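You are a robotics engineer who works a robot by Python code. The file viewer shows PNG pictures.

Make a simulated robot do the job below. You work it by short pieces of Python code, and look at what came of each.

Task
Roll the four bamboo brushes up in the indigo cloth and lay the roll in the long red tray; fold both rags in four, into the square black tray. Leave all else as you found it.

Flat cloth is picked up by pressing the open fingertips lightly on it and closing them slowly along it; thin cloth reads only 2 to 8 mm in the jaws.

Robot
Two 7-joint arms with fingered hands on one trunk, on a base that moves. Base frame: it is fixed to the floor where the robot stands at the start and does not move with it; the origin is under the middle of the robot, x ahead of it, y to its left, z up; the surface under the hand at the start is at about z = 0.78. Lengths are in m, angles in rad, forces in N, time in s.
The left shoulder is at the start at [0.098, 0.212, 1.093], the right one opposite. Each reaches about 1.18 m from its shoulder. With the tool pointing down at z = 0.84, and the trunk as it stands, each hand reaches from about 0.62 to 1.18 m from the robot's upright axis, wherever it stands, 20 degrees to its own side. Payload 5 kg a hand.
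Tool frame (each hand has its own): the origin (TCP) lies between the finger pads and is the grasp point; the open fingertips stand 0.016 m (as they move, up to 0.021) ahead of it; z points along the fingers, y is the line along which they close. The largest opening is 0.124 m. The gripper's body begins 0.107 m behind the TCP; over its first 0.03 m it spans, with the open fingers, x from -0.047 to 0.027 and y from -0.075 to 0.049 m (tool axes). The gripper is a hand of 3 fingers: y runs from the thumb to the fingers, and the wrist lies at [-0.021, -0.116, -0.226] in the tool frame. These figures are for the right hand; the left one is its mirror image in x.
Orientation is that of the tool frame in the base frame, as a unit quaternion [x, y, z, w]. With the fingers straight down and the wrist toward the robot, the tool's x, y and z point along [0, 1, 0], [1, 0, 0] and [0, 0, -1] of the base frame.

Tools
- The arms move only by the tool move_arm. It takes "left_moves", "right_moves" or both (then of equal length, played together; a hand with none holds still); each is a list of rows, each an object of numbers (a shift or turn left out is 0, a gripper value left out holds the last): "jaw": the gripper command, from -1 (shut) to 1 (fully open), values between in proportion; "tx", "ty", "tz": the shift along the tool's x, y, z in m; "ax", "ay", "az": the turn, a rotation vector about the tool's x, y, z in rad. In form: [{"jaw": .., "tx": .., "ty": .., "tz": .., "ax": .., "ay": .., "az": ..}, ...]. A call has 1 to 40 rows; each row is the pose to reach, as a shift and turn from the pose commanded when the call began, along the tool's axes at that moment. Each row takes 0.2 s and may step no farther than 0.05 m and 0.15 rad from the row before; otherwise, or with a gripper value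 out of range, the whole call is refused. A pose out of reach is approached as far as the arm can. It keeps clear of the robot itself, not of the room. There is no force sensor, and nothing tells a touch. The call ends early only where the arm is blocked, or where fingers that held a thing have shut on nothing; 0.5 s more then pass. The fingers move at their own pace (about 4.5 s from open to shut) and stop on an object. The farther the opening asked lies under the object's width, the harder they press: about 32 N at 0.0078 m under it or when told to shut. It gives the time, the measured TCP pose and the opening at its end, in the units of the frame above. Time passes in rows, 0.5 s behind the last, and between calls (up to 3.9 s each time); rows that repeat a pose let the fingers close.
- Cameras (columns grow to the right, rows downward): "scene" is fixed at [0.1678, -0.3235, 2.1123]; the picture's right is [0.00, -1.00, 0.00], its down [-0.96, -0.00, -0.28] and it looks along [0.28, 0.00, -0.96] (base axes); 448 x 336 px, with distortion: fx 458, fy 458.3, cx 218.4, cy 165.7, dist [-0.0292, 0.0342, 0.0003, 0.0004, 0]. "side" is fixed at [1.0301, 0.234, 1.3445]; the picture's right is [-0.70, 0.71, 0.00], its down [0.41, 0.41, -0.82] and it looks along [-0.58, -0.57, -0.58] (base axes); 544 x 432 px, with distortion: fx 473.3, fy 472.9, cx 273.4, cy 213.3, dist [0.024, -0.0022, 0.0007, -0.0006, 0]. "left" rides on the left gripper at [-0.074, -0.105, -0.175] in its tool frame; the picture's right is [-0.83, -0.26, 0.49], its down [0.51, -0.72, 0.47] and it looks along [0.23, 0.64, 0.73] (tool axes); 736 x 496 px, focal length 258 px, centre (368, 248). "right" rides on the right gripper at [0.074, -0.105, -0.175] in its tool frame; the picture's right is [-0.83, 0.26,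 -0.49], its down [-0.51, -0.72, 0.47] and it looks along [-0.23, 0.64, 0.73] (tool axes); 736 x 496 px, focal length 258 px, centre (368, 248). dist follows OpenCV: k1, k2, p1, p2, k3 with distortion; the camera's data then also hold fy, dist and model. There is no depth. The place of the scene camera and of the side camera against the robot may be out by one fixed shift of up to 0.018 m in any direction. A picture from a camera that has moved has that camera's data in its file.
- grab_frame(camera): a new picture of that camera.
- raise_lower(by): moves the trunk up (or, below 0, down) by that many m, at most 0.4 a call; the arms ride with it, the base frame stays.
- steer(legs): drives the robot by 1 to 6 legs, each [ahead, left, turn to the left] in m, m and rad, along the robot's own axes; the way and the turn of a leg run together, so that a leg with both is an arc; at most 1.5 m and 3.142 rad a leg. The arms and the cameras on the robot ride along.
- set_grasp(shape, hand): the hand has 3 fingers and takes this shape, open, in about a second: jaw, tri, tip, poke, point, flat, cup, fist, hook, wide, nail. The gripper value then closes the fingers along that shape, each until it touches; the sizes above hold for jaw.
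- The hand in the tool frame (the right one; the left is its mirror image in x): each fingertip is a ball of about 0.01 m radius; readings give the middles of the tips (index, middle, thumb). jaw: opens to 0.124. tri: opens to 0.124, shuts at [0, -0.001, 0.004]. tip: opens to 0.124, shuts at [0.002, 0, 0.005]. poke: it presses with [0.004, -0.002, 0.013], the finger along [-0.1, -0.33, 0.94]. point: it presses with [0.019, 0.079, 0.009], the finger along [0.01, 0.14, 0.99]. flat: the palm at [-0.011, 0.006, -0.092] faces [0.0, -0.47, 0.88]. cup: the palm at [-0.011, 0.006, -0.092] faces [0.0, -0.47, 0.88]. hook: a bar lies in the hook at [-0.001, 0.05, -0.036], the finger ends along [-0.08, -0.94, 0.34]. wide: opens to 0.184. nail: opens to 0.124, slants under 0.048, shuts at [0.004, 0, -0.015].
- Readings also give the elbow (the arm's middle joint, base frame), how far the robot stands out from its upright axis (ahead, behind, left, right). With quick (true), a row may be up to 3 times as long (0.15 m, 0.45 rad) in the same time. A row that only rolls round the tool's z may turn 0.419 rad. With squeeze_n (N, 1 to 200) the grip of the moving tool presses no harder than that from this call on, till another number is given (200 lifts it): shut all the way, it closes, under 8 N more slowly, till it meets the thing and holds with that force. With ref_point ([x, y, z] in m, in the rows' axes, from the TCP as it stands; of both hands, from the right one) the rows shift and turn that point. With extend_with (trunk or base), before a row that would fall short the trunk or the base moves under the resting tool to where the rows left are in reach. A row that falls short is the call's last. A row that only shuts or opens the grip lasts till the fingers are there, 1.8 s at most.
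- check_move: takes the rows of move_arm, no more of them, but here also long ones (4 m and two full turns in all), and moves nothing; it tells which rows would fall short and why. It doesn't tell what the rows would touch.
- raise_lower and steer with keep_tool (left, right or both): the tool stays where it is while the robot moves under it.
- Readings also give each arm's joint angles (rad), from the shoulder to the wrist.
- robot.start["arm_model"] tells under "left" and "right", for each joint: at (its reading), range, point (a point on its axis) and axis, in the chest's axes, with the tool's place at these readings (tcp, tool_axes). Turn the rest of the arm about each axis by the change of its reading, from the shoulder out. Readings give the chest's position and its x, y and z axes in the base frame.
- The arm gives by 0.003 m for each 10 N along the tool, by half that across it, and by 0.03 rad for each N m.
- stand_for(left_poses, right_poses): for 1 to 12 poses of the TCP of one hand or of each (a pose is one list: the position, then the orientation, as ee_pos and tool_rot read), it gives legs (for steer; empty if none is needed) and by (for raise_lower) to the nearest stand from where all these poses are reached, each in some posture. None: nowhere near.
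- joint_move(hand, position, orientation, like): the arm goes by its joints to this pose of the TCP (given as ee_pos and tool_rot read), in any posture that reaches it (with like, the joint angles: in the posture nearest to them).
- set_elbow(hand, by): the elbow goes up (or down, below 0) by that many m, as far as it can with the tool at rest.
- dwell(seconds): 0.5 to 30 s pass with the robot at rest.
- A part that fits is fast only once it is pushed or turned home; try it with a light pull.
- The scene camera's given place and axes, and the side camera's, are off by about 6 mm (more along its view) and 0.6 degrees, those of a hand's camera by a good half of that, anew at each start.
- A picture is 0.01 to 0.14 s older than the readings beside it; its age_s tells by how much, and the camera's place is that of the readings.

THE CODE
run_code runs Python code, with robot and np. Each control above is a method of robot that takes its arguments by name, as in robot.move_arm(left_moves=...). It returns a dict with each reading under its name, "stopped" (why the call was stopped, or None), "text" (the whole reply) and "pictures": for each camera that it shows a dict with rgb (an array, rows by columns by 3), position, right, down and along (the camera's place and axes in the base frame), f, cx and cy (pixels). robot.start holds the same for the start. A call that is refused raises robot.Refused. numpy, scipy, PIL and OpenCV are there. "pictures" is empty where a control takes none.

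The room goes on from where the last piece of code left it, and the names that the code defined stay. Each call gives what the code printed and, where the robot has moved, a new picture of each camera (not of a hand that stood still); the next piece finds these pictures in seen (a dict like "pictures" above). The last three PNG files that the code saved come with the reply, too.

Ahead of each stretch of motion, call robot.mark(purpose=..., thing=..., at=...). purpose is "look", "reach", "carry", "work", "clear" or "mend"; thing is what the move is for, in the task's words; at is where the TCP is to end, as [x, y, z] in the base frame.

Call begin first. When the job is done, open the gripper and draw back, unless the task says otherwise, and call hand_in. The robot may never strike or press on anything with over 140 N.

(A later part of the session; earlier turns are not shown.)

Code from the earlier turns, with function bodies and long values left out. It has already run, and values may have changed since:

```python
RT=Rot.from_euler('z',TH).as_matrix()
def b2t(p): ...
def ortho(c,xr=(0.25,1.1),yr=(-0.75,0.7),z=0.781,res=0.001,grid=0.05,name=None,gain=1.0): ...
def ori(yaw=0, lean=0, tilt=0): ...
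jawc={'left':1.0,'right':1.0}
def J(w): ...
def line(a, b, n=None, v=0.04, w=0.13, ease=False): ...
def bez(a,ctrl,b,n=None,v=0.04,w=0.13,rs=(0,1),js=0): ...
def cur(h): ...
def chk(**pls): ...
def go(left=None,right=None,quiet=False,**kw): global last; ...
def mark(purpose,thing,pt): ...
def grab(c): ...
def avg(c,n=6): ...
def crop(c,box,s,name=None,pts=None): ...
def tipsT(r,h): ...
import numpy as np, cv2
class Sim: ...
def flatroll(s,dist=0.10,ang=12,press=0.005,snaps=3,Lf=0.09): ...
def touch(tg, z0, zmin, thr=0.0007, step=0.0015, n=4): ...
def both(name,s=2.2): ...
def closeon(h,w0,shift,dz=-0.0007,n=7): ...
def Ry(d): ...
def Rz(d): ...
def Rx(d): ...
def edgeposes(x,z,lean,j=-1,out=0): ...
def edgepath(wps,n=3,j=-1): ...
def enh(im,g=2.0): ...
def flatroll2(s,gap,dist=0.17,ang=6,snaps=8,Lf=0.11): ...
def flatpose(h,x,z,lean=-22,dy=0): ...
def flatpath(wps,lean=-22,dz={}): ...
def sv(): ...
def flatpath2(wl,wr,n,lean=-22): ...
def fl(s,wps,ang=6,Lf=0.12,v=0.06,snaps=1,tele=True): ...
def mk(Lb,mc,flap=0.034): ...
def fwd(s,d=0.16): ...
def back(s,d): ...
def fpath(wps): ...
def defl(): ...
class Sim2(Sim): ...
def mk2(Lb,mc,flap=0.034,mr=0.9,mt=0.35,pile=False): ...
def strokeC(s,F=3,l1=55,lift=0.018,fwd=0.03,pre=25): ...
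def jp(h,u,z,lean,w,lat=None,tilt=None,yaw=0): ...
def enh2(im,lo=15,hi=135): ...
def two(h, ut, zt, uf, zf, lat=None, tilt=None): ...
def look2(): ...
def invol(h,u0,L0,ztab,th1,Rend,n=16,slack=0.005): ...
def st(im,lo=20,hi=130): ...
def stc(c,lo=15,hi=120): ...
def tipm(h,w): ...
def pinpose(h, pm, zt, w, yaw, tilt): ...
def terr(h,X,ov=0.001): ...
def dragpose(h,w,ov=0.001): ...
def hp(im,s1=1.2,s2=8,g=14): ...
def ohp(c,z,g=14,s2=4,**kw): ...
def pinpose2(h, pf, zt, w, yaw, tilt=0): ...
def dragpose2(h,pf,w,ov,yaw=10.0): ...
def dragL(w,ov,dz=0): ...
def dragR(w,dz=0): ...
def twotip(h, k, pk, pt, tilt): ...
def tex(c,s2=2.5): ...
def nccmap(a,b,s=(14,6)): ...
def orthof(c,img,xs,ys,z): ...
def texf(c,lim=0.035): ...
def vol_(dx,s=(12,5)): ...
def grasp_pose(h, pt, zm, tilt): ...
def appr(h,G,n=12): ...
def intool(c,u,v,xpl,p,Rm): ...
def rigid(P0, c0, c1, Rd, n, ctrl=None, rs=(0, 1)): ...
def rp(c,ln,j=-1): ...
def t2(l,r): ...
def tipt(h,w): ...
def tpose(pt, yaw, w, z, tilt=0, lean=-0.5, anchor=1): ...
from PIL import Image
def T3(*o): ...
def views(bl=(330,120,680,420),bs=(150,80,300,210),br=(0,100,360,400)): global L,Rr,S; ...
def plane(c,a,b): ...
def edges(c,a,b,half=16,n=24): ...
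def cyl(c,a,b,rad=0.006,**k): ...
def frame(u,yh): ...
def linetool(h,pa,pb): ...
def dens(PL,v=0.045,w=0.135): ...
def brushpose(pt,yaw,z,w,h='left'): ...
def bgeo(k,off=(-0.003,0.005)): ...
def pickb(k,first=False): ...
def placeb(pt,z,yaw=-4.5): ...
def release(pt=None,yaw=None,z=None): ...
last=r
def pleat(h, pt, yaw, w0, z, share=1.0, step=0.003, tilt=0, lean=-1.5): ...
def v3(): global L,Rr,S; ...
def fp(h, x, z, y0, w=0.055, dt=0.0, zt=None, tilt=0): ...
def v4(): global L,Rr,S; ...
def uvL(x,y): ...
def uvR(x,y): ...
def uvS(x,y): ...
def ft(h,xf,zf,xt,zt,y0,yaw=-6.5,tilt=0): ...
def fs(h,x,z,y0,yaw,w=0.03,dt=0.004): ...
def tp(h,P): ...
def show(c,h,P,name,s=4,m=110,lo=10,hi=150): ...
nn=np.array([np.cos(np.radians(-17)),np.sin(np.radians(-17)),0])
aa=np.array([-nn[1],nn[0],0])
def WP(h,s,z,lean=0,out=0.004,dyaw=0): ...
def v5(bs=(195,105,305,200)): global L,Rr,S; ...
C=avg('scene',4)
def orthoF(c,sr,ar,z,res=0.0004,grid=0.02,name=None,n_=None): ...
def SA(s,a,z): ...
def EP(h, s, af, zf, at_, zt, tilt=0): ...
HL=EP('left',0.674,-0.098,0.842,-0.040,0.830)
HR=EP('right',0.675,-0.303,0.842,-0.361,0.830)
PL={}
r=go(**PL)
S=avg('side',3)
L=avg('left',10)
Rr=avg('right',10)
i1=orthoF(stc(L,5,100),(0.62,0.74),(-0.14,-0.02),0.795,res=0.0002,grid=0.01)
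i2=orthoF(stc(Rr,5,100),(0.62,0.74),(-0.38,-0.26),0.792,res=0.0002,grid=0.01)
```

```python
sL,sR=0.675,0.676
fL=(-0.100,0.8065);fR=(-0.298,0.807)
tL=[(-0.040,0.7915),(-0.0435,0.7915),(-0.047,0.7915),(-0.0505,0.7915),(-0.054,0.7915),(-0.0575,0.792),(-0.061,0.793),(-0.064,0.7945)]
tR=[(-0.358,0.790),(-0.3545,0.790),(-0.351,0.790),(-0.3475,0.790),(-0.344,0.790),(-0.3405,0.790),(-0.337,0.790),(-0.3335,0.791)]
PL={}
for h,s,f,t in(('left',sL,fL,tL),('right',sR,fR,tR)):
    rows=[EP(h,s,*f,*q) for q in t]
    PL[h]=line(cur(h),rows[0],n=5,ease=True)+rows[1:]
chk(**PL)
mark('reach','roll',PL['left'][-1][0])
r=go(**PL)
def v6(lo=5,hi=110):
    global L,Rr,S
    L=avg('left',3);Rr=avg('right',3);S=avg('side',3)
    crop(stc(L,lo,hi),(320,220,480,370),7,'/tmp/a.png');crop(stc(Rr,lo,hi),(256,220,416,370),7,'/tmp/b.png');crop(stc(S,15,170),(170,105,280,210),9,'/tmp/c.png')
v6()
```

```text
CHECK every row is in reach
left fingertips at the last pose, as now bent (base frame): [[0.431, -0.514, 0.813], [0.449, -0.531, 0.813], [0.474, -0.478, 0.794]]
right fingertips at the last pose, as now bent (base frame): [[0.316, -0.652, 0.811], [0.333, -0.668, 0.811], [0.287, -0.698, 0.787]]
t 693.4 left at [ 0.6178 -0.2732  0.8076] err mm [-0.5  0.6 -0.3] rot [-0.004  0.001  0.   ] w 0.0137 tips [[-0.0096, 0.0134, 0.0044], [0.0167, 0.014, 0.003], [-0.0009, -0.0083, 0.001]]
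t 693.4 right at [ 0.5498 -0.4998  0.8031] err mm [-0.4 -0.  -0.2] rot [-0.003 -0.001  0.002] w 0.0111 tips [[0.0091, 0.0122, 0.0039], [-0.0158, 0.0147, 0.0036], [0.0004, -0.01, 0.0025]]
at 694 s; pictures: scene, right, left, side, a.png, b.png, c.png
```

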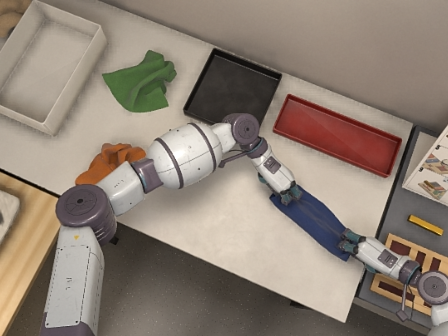

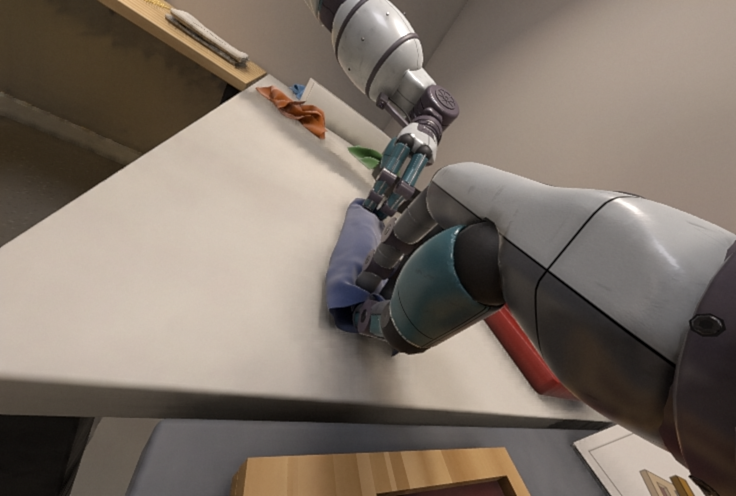

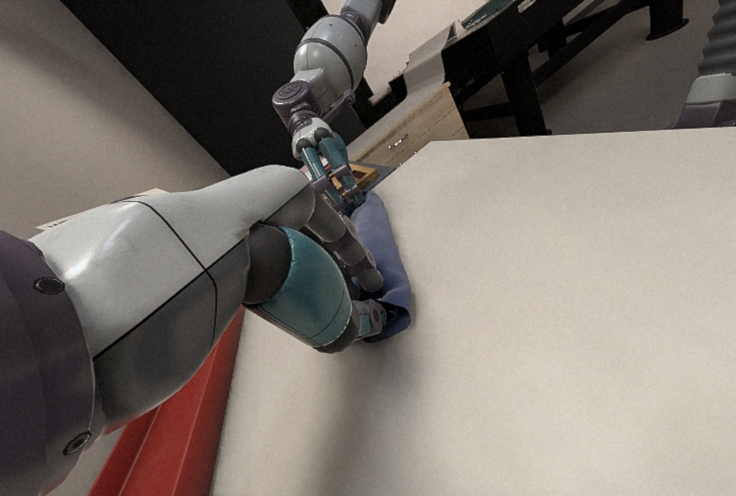

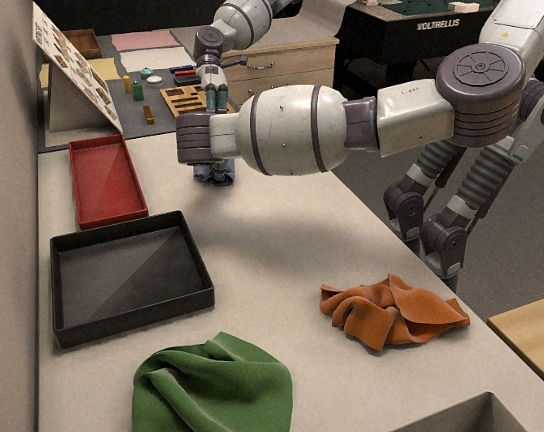

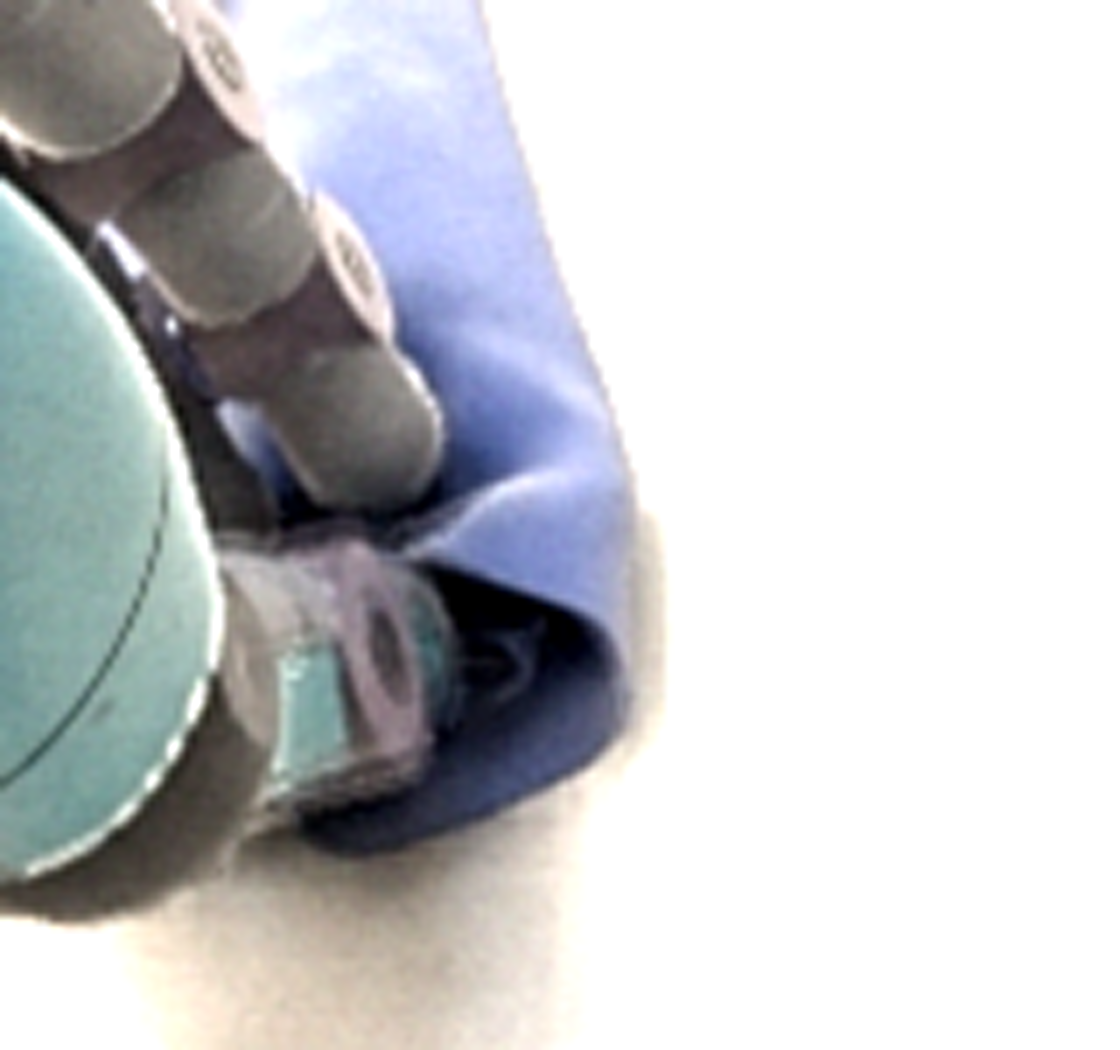

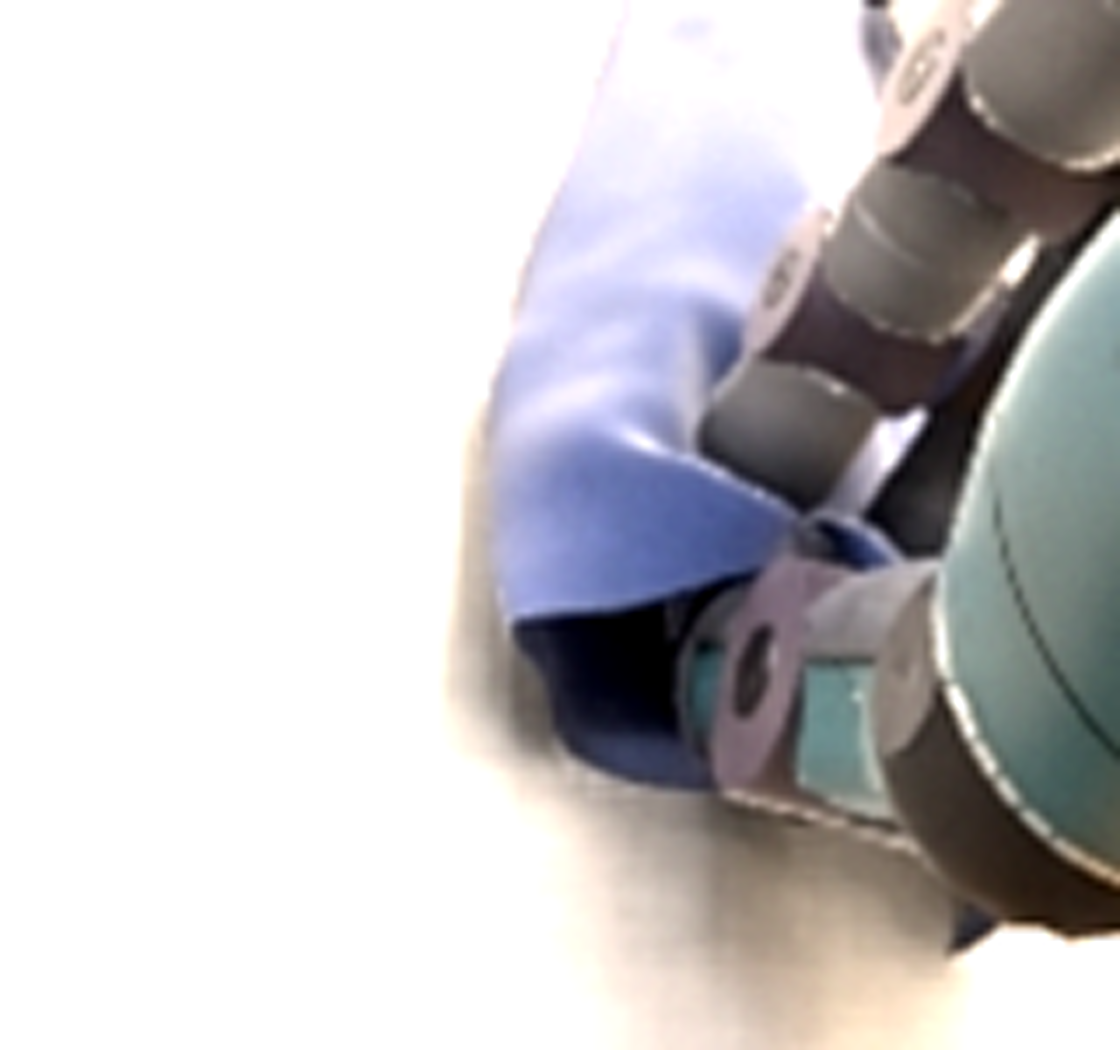

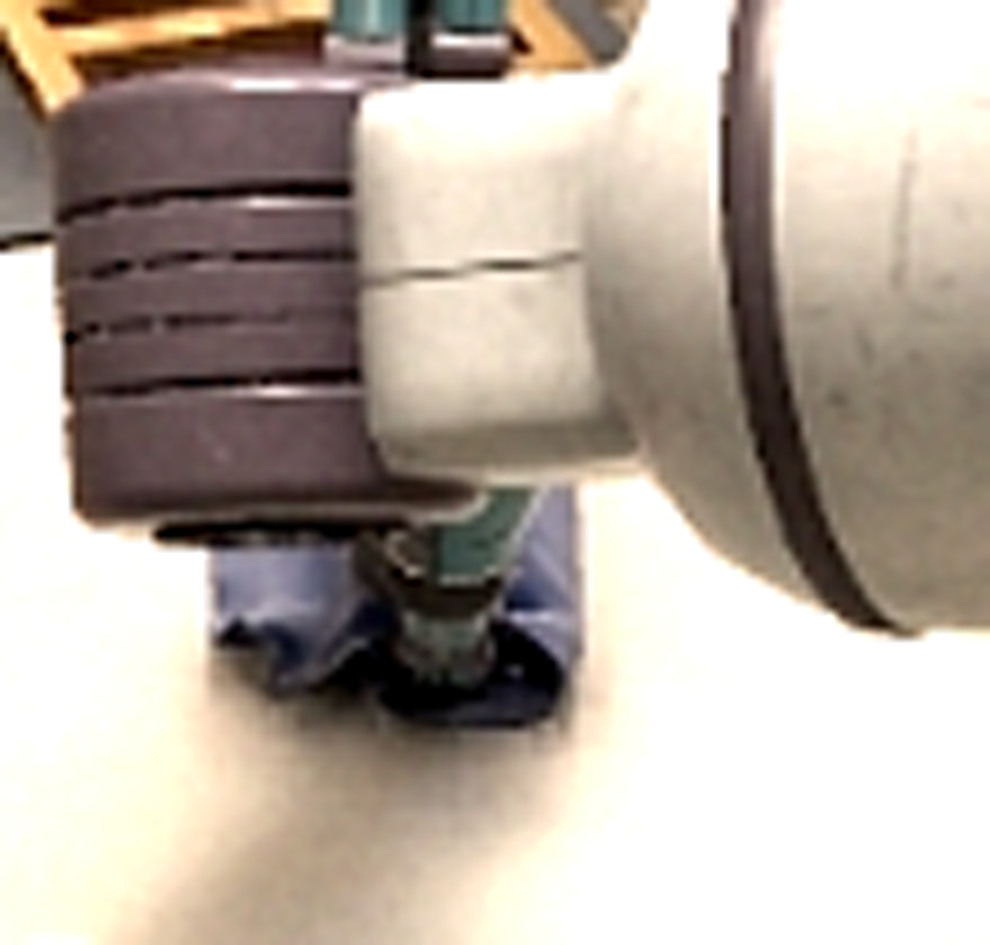

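```python
L=avg('left',10);Rr=avg('right',10)
crop(stc(L,8,75),(350,275,425,350),14,'/tmp/a.png');crop(stc(Rr,8,75),(320,270,400,345),14,'/tmp/b.png')
for h in('left','right'):
    t=tipsT(last,h);print(h,np.c_[t@nn,t@aa,t[:,2]].round(4))
```

```text
left [[ 0.6611 -0.0947  0.8081]
 [ 0.6874 -0.0948  0.8096]
 [ 0.6698 -0.0732  0.8038]]
right [[ 0.6628 -0.3046  0.8048]
 [ 0.6877 -0.3024  0.8063]
 [ 0.6716 -0.3252  0.7965]]
at 694 s; pictures: a.png, b.png
```

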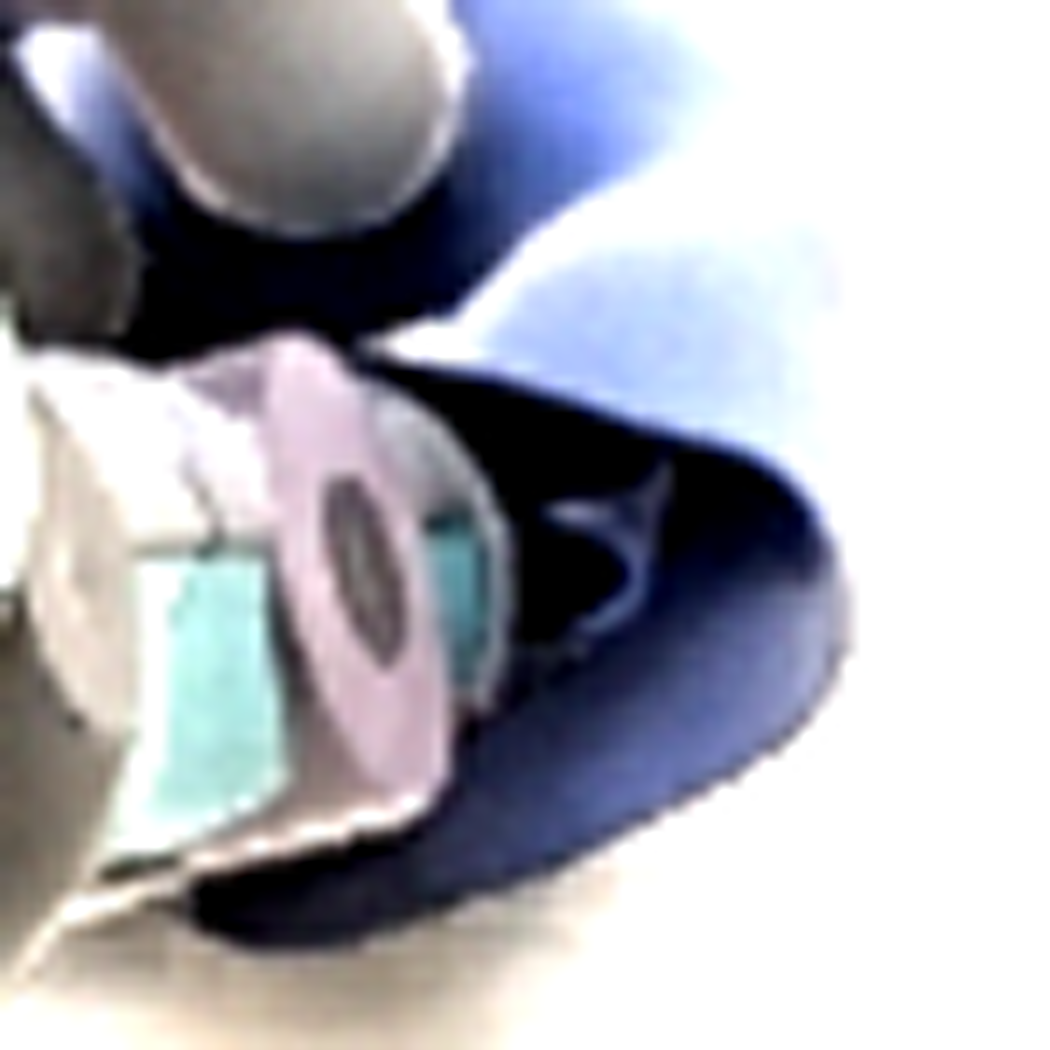

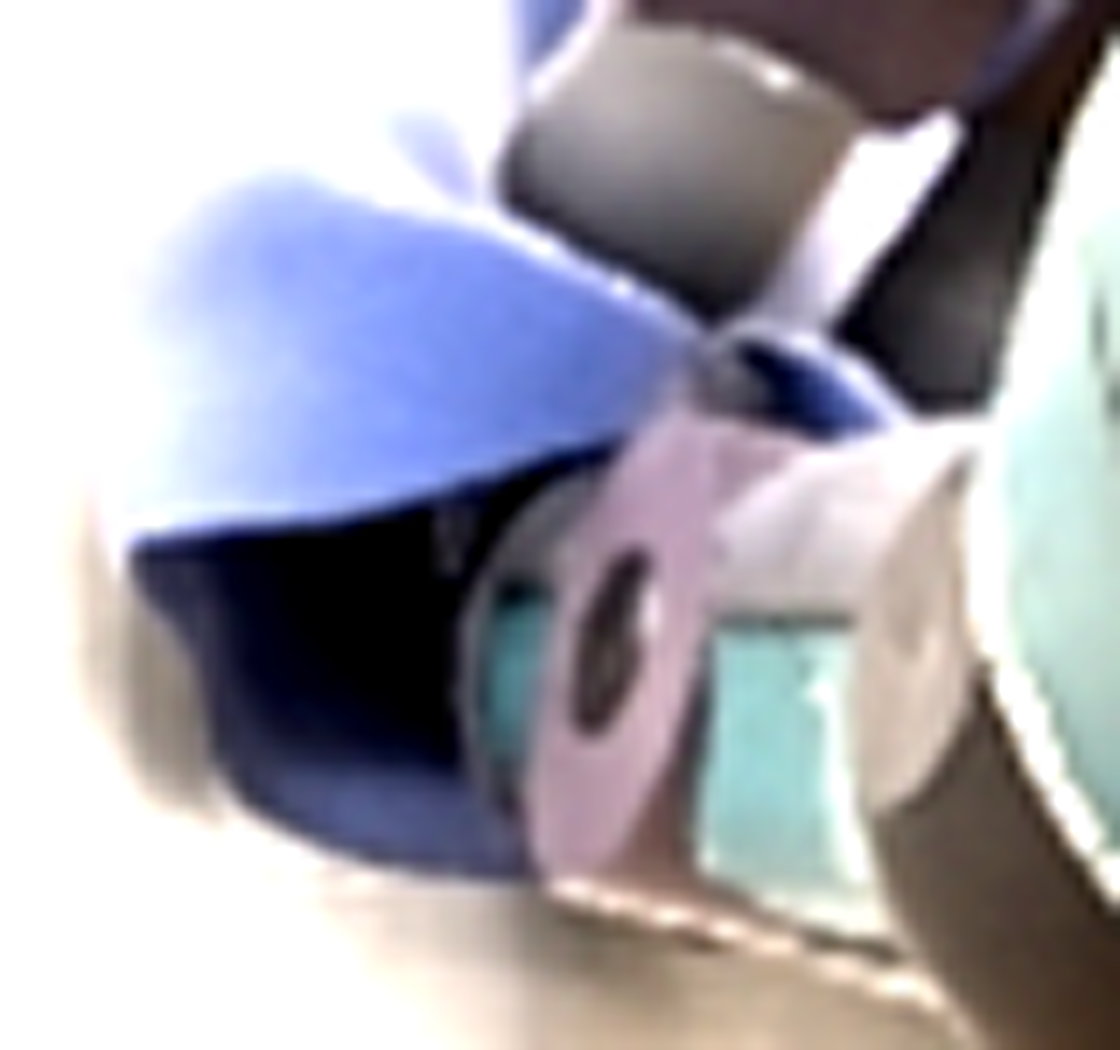

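```python
pl,Rl,_=cur('left');pr,Rr_,_=cur('right')
print(np.degrees(np.arcsin(Rl[2,1])),np.degrees(np.arcsin(Rr_[2,1])))
GL=(pl+[0,0,-0.003],Rl,-1)
GR=(pr+aa*0.002+[0,0,0.0015],ori(73,-18),-1)
mark('reach','roll',GL[0])
r=go(left=[(GL[0],GL[1],jawc['left']),GL,GL],right=[(pr+aa*0.001,ori(73,-21),jawc['right']),GR,GR],squeeze_n=25)
print(r['left_width'],r['right_width'])
mark('carry','roll',GL[0]+[0,0,0.035])
PL={'left':[(GL[0]+[0,0,0.005*i]+aa*0.0008*i,GL[1],-1) for i in range(1,6)],'right':[(GR[0]+[0,0,0.005*i]-aa*0.0008*i,GR[1],-1) for i in range(1,6)]}
r=go(**PL)
L=grab('left');Rr=grab('right');S=grab('side')
crop(stc(L,5,110),(320,210,480,380),6,'/tmp/a.png');crop(stc(Rr,5,110),(256,210,416,380),6,'/tmp/b.png');crop(stc(S,15,170),(170,105,280,210),9,'/tmp/c.png');
```

```text
20.02227285084964 25.82120320873883
t 695.2 left at [ 0.6177 -0.2733  0.8045] err mm [-0.6  0.5 -0.4] rot [-0.004  0.001  0.   ] w 0.0101 tips [[-0.0079, 0.0121, 0.003], [0.0162, 0.0117, 0.0026], [-0.0002, -0.0062, 0.0008]]
t 695.2 right at [ 0.5505 -0.498   0.8048] err mm [-0.4 -0.1 -0. ] rot [0.001 0.001 0.   ] w 0.0036 tips [[0.0074, 0.0097, 0.0037], [-0.015, 0.0075, 0.0021], [-0.0002, -0.0075, 0.0017]]
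0.0101 0.0036
t 696.9 left at [ 0.6191 -0.2699  0.8295] err mm [-0.4  0.1 -0.4] rot [-0.004  0.001  0.   ] w 0.0035 tips [[-0.009, 0.0123, 0.0052], [0.015, 0.0083, 0.0033], [0.0006, -0.0043, 0.0015]]
t 696.9 right at [ 0.5497 -0.5014  0.8299] err mm [0.  0.3 0.1] rot [-0.002 -0.002  0.002] w 0.0029 tips [[0.0088, 0.0104, 0.0046], [-0.015, 0.006, 0.0028], [-0.0002, -0.0075, 0.0017]]
at 698 s; pictures: scene, right, left, side, a.png, b.png, c.png
```

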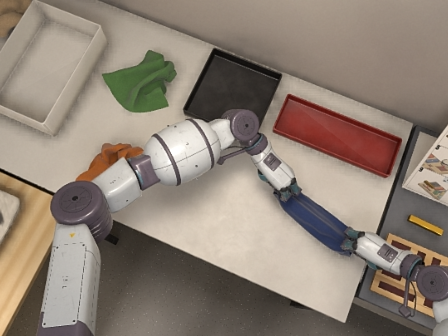

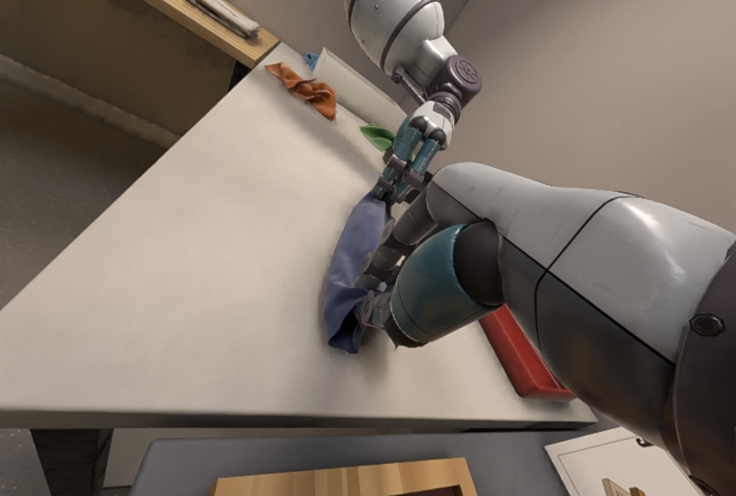

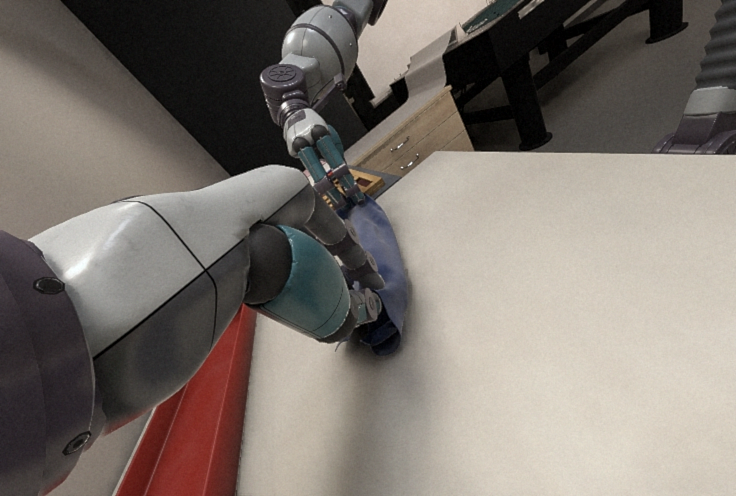

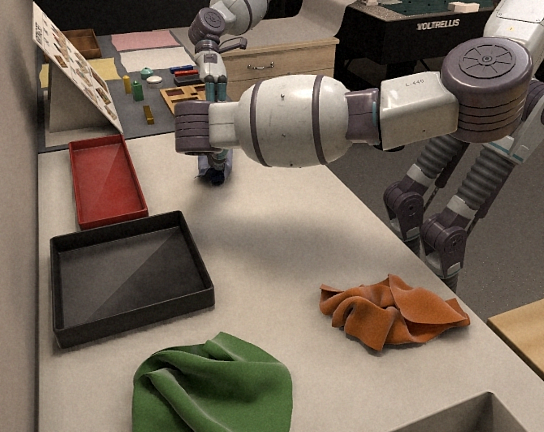

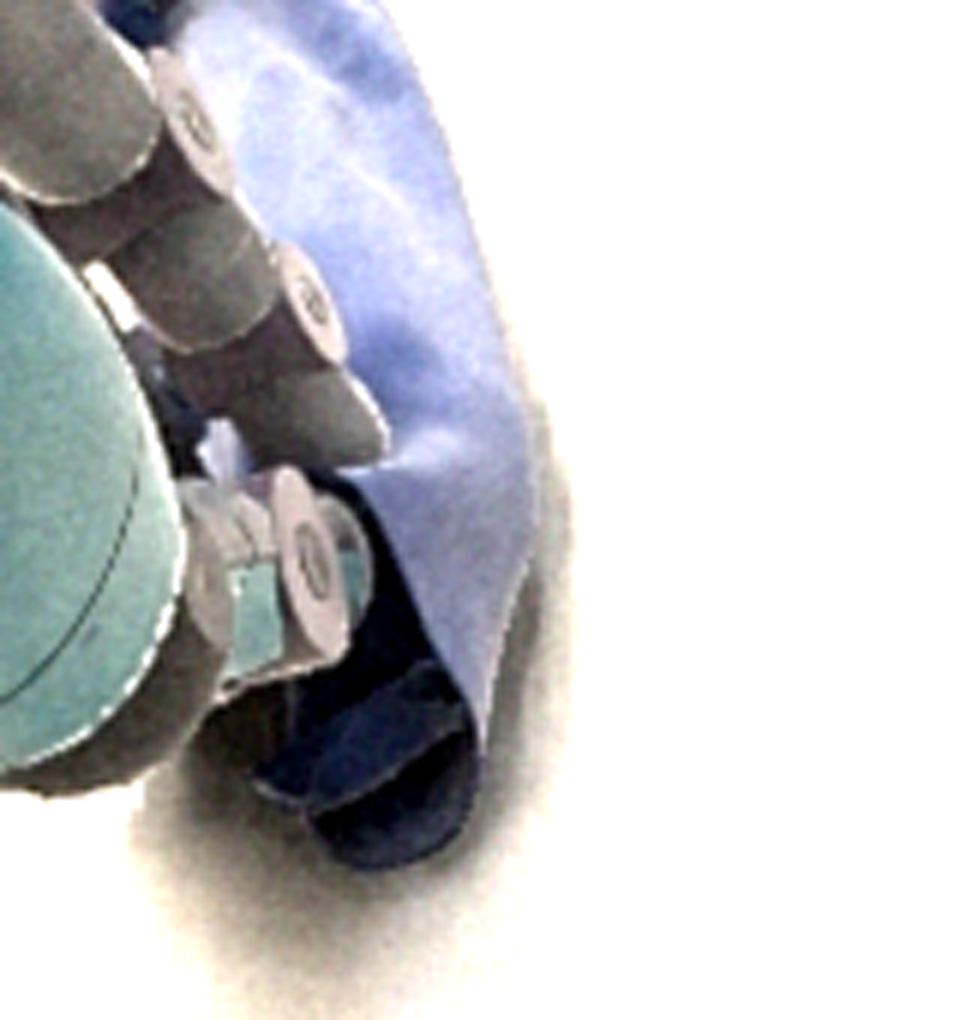

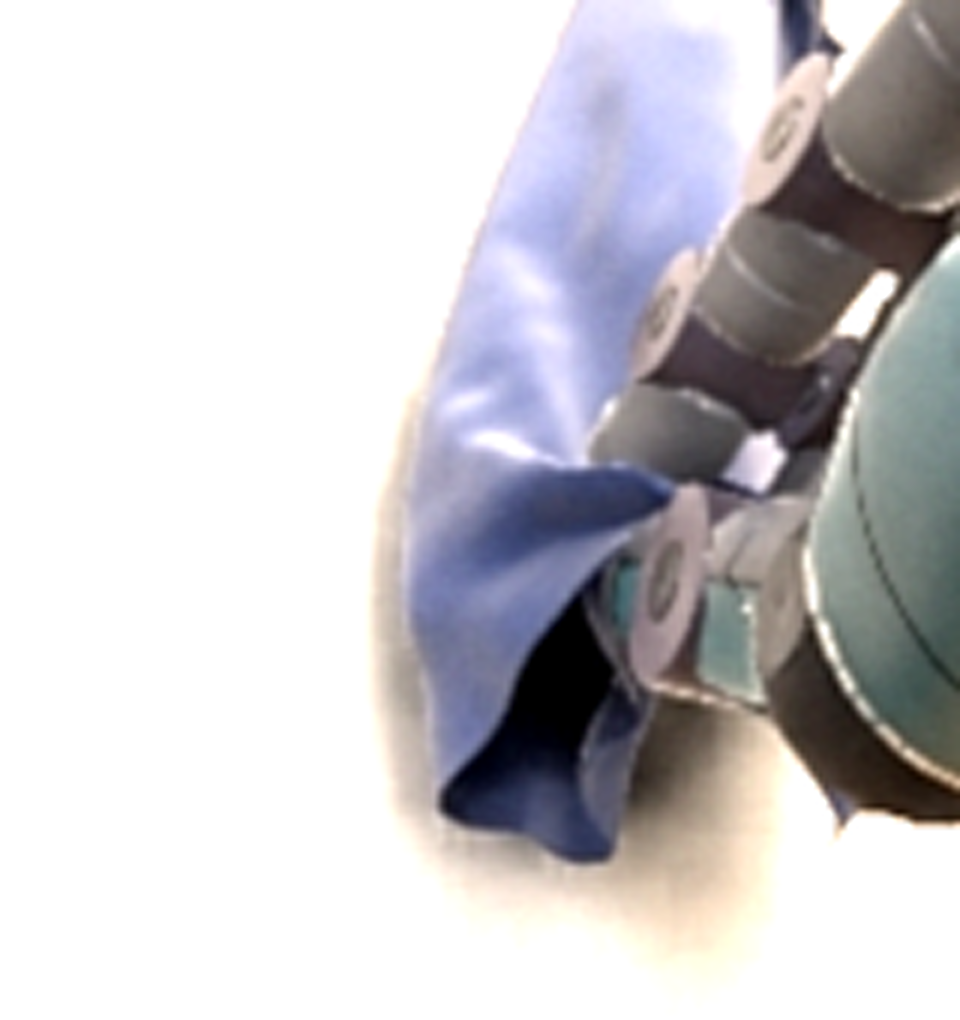

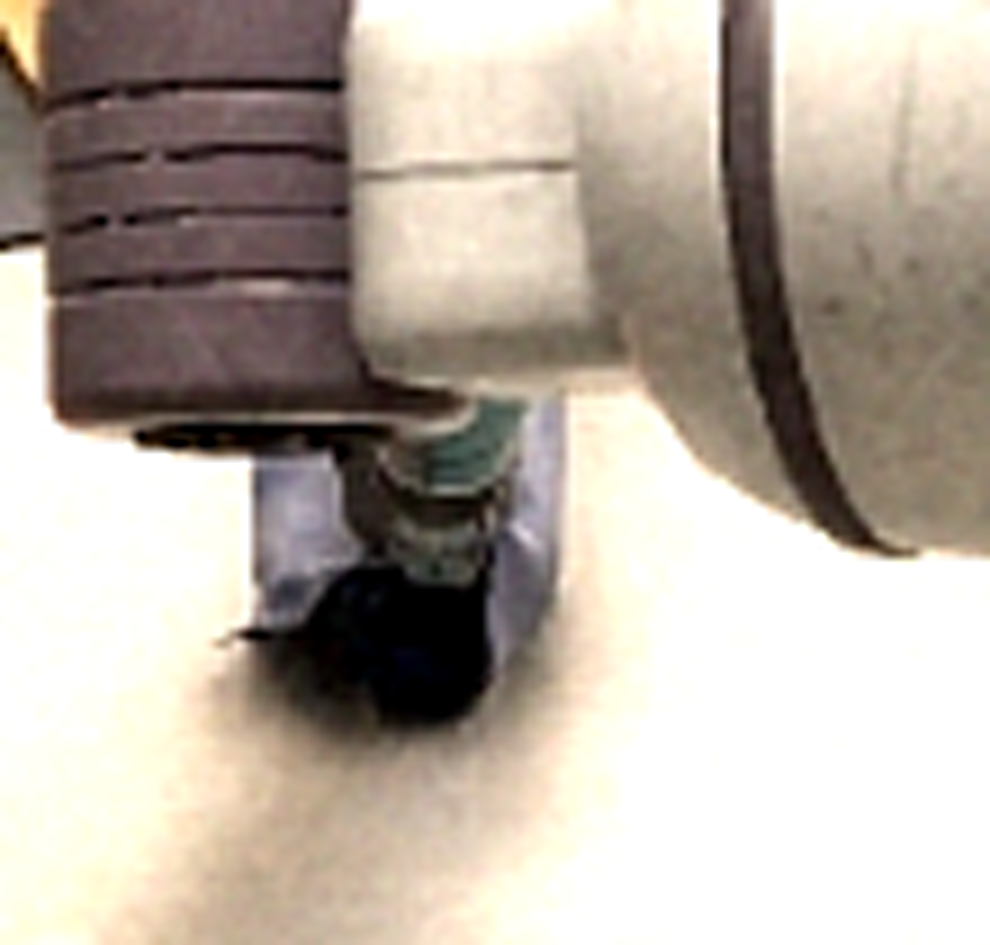

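```python
L=avg('left',8);Rr=avg('right',4);C=avg('scene',3)
def gam(c,g=0.5,lo=8,hi=150):
    c=dict(c);c['rgb']=(np.clip((c['rgb'].astype(float)-lo)/(hi-lo),0,1)**g*255).astype(np.uint8);return c
crop(gam(L),(335,275,425,365),11,'/tmp/a.png');crop(gam(Rr),(310,275,400,365),11,'/tmp/b.png')
i1=orthoF(gam(L),(0.62,0.74),(-0.14,-0.02),0.790,res=0.0002,grid=0.01);i2=orthoF(stc(C,5,150),(0.60,0.78),(-0.38,-0.02),0.792,res=0.0004,grid=0.02)
im=np.zeros((600,1500,3),np.uint8);im[:,:600]=i1[:600,:600];im[:450,600:]=i2[:450,:900]
Image.fromarray(im).save('/tmp/c.png')
p=b2t(L['position']);print(round(p@nn,3),round(p@aa,3),p[2].round(3))
for h in('left','right'):
    t=tipsT(last,h);print(h,np.c_[t@nn,t@aa,t[:,2]].round(4))
```

```text
0.597 0.082 0.956
left [[ 0.662  -0.0905  0.8289]
 [ 0.686  -0.086   0.8293]
 [ 0.6716 -0.0736  0.8266]]
right [[ 0.6634 -0.3075  0.8287]
 [ 0.6873 -0.3122  0.8291]
 [ 0.6725 -0.3254  0.826 ]]
at 705 s; pictures: a.png, b.png, c.png
```

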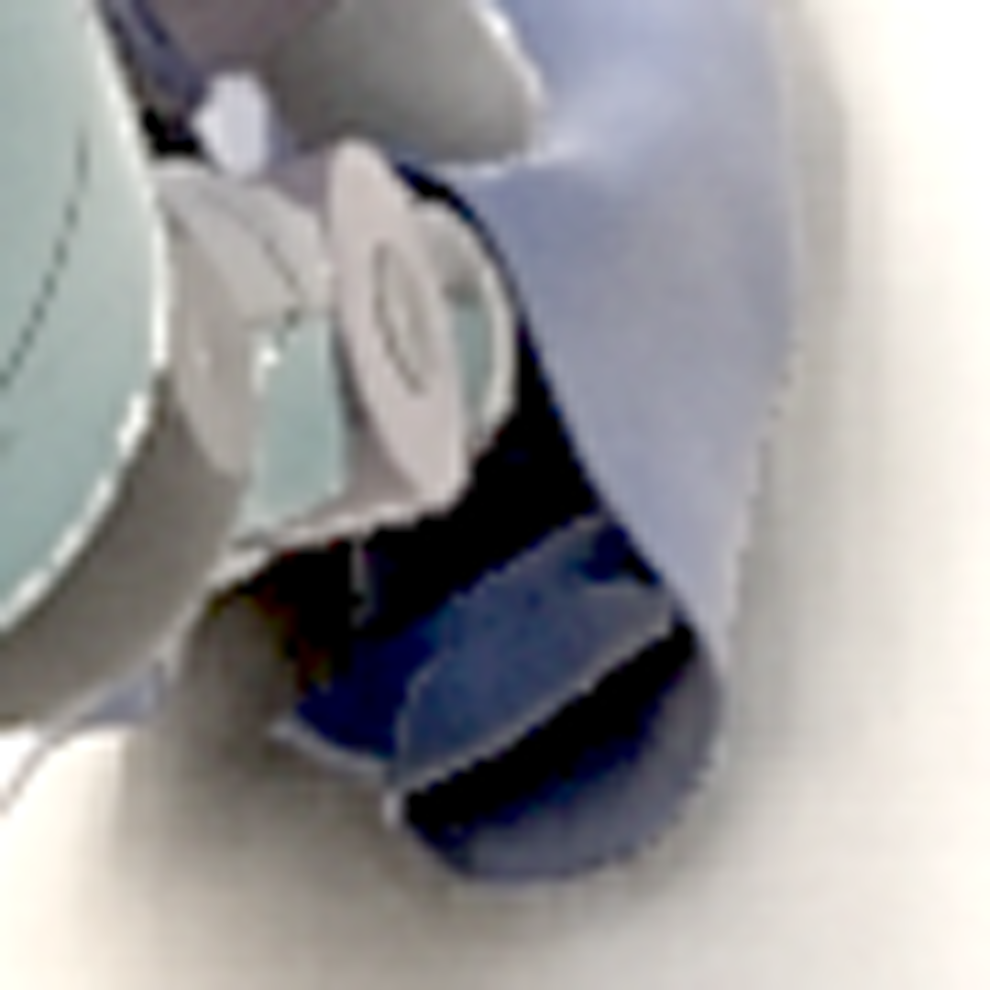

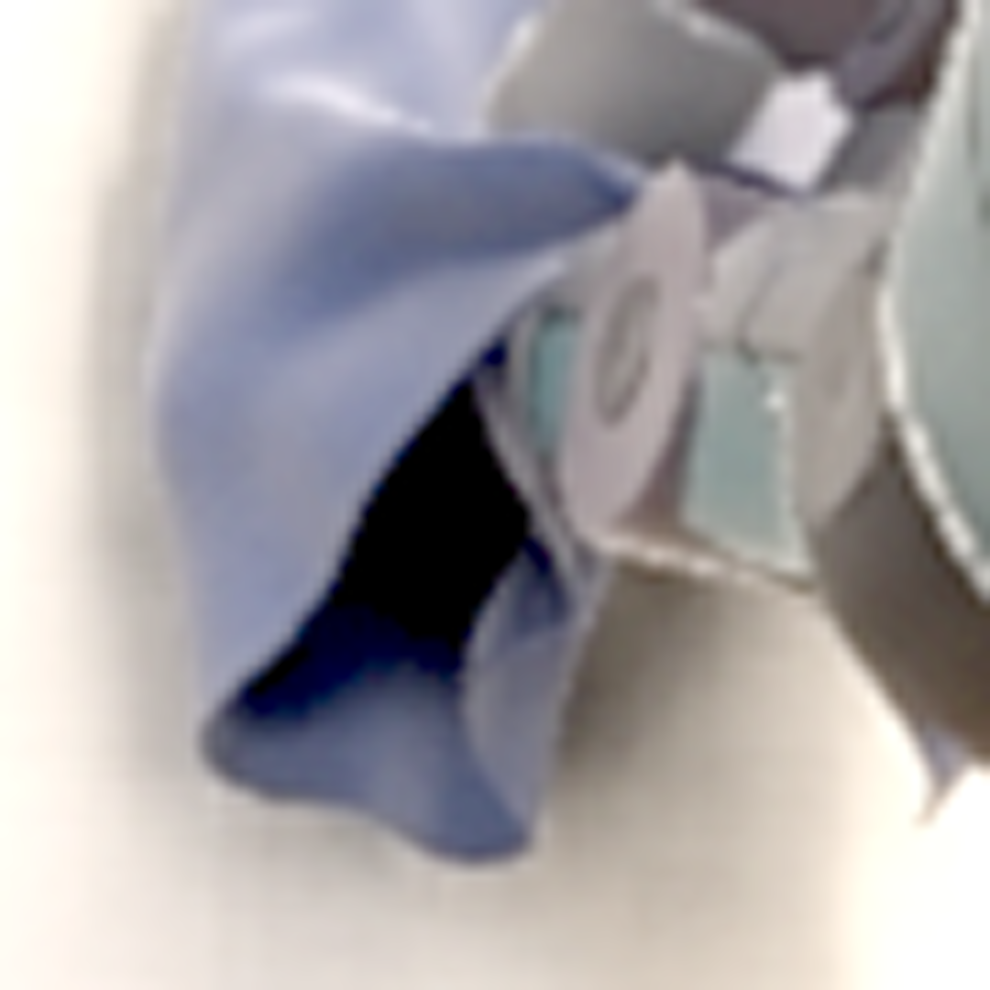

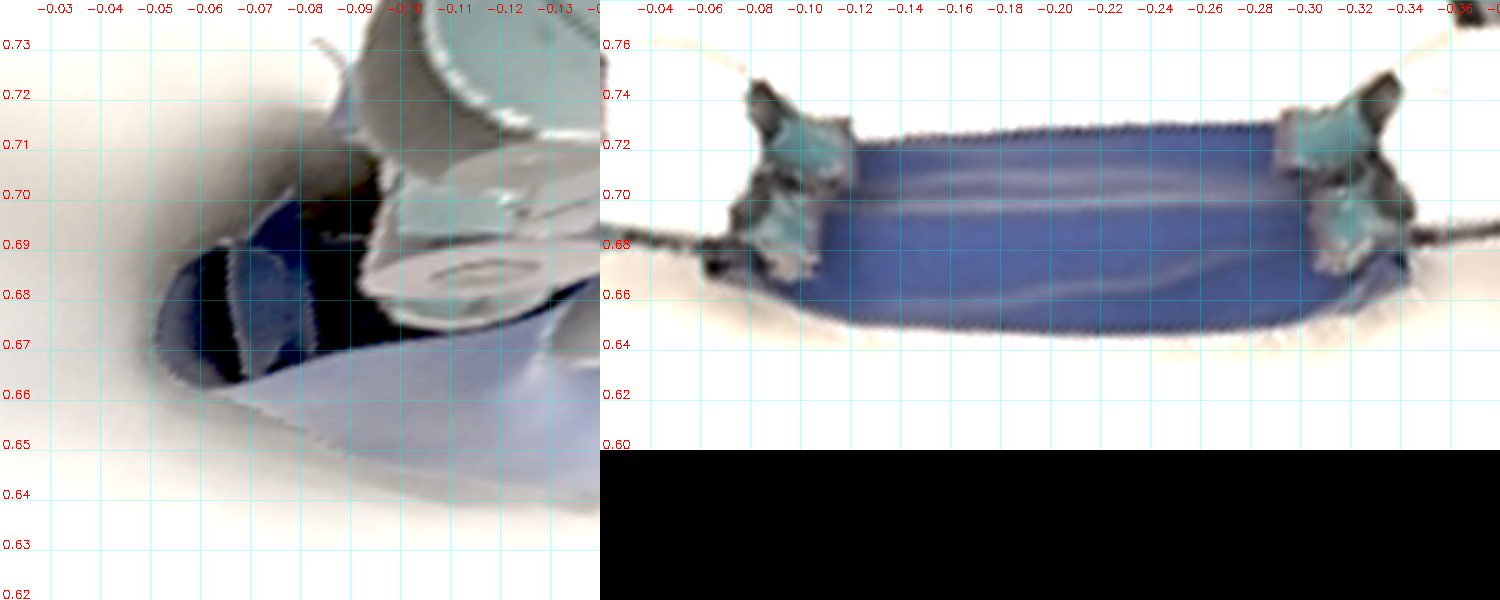

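```python
p,Rm,_=cur('left')
rows=[(p,Rm,J(0.016)),(p+aa*0.002,Rm,J(0.022)),(p+aa*0.004,Rm,J(0.028)),(p+aa*0.006+[0,0,-0.002],Rm,J(0.034)),(p+aa*0.008+[0,0,-0.005],Rm,J(0.040))]
E=EP('left',0.680,-0.104,0.814,-0.038,0.7915)
print(np.degrees(np.arcsin(E[1][2,1])),E[0]@aa,p@aa,E[0][2],(E[2]+1)*0.062)
rows+=line(rows[-1],E,n=4)
mark('mend','roll',E[0])
r=go(left=rows)
L=avg('left',6)
crop(gam(L),(335,255,445,365),9,'/tmp/a.png')
i1=orthoF(gam(L),(0.62,0.74),(-0.14,-0.02),0.790,res=0.0002,grid=0.01,name='/tmp/b.png')
crop(gam(avg('side',4)),(180,145,250,205),14,'/tmp/c.png')
t=tipsT(last,'left');print(np.c_[t@nn,t@aa,t[:,2]].round(4))
```

```text
19.913474831680183 -0.07012785535647136 -0.0770718967932198 0.810047416021283 0.04892983579501675
t 707.5 left at [ 0.6262 -0.2639  0.8101] err mm [-0.1  0.9  0.1] rot [ 0.004 -0.    -0.001] w 0.0475 tips [[-0.0087, 0.0337, 0.0045], [0.0147, 0.0337, 0.0053], [0.0008, -0.0359, 0.0035]]
[[ 0.6672 -0.1025  0.8172]
 [ 0.6906 -0.1028  0.8164]
 [ 0.6768 -0.0366  0.7947]]
at 710 s; pictures: scene, left, side, a.png, b.png, c.png
```

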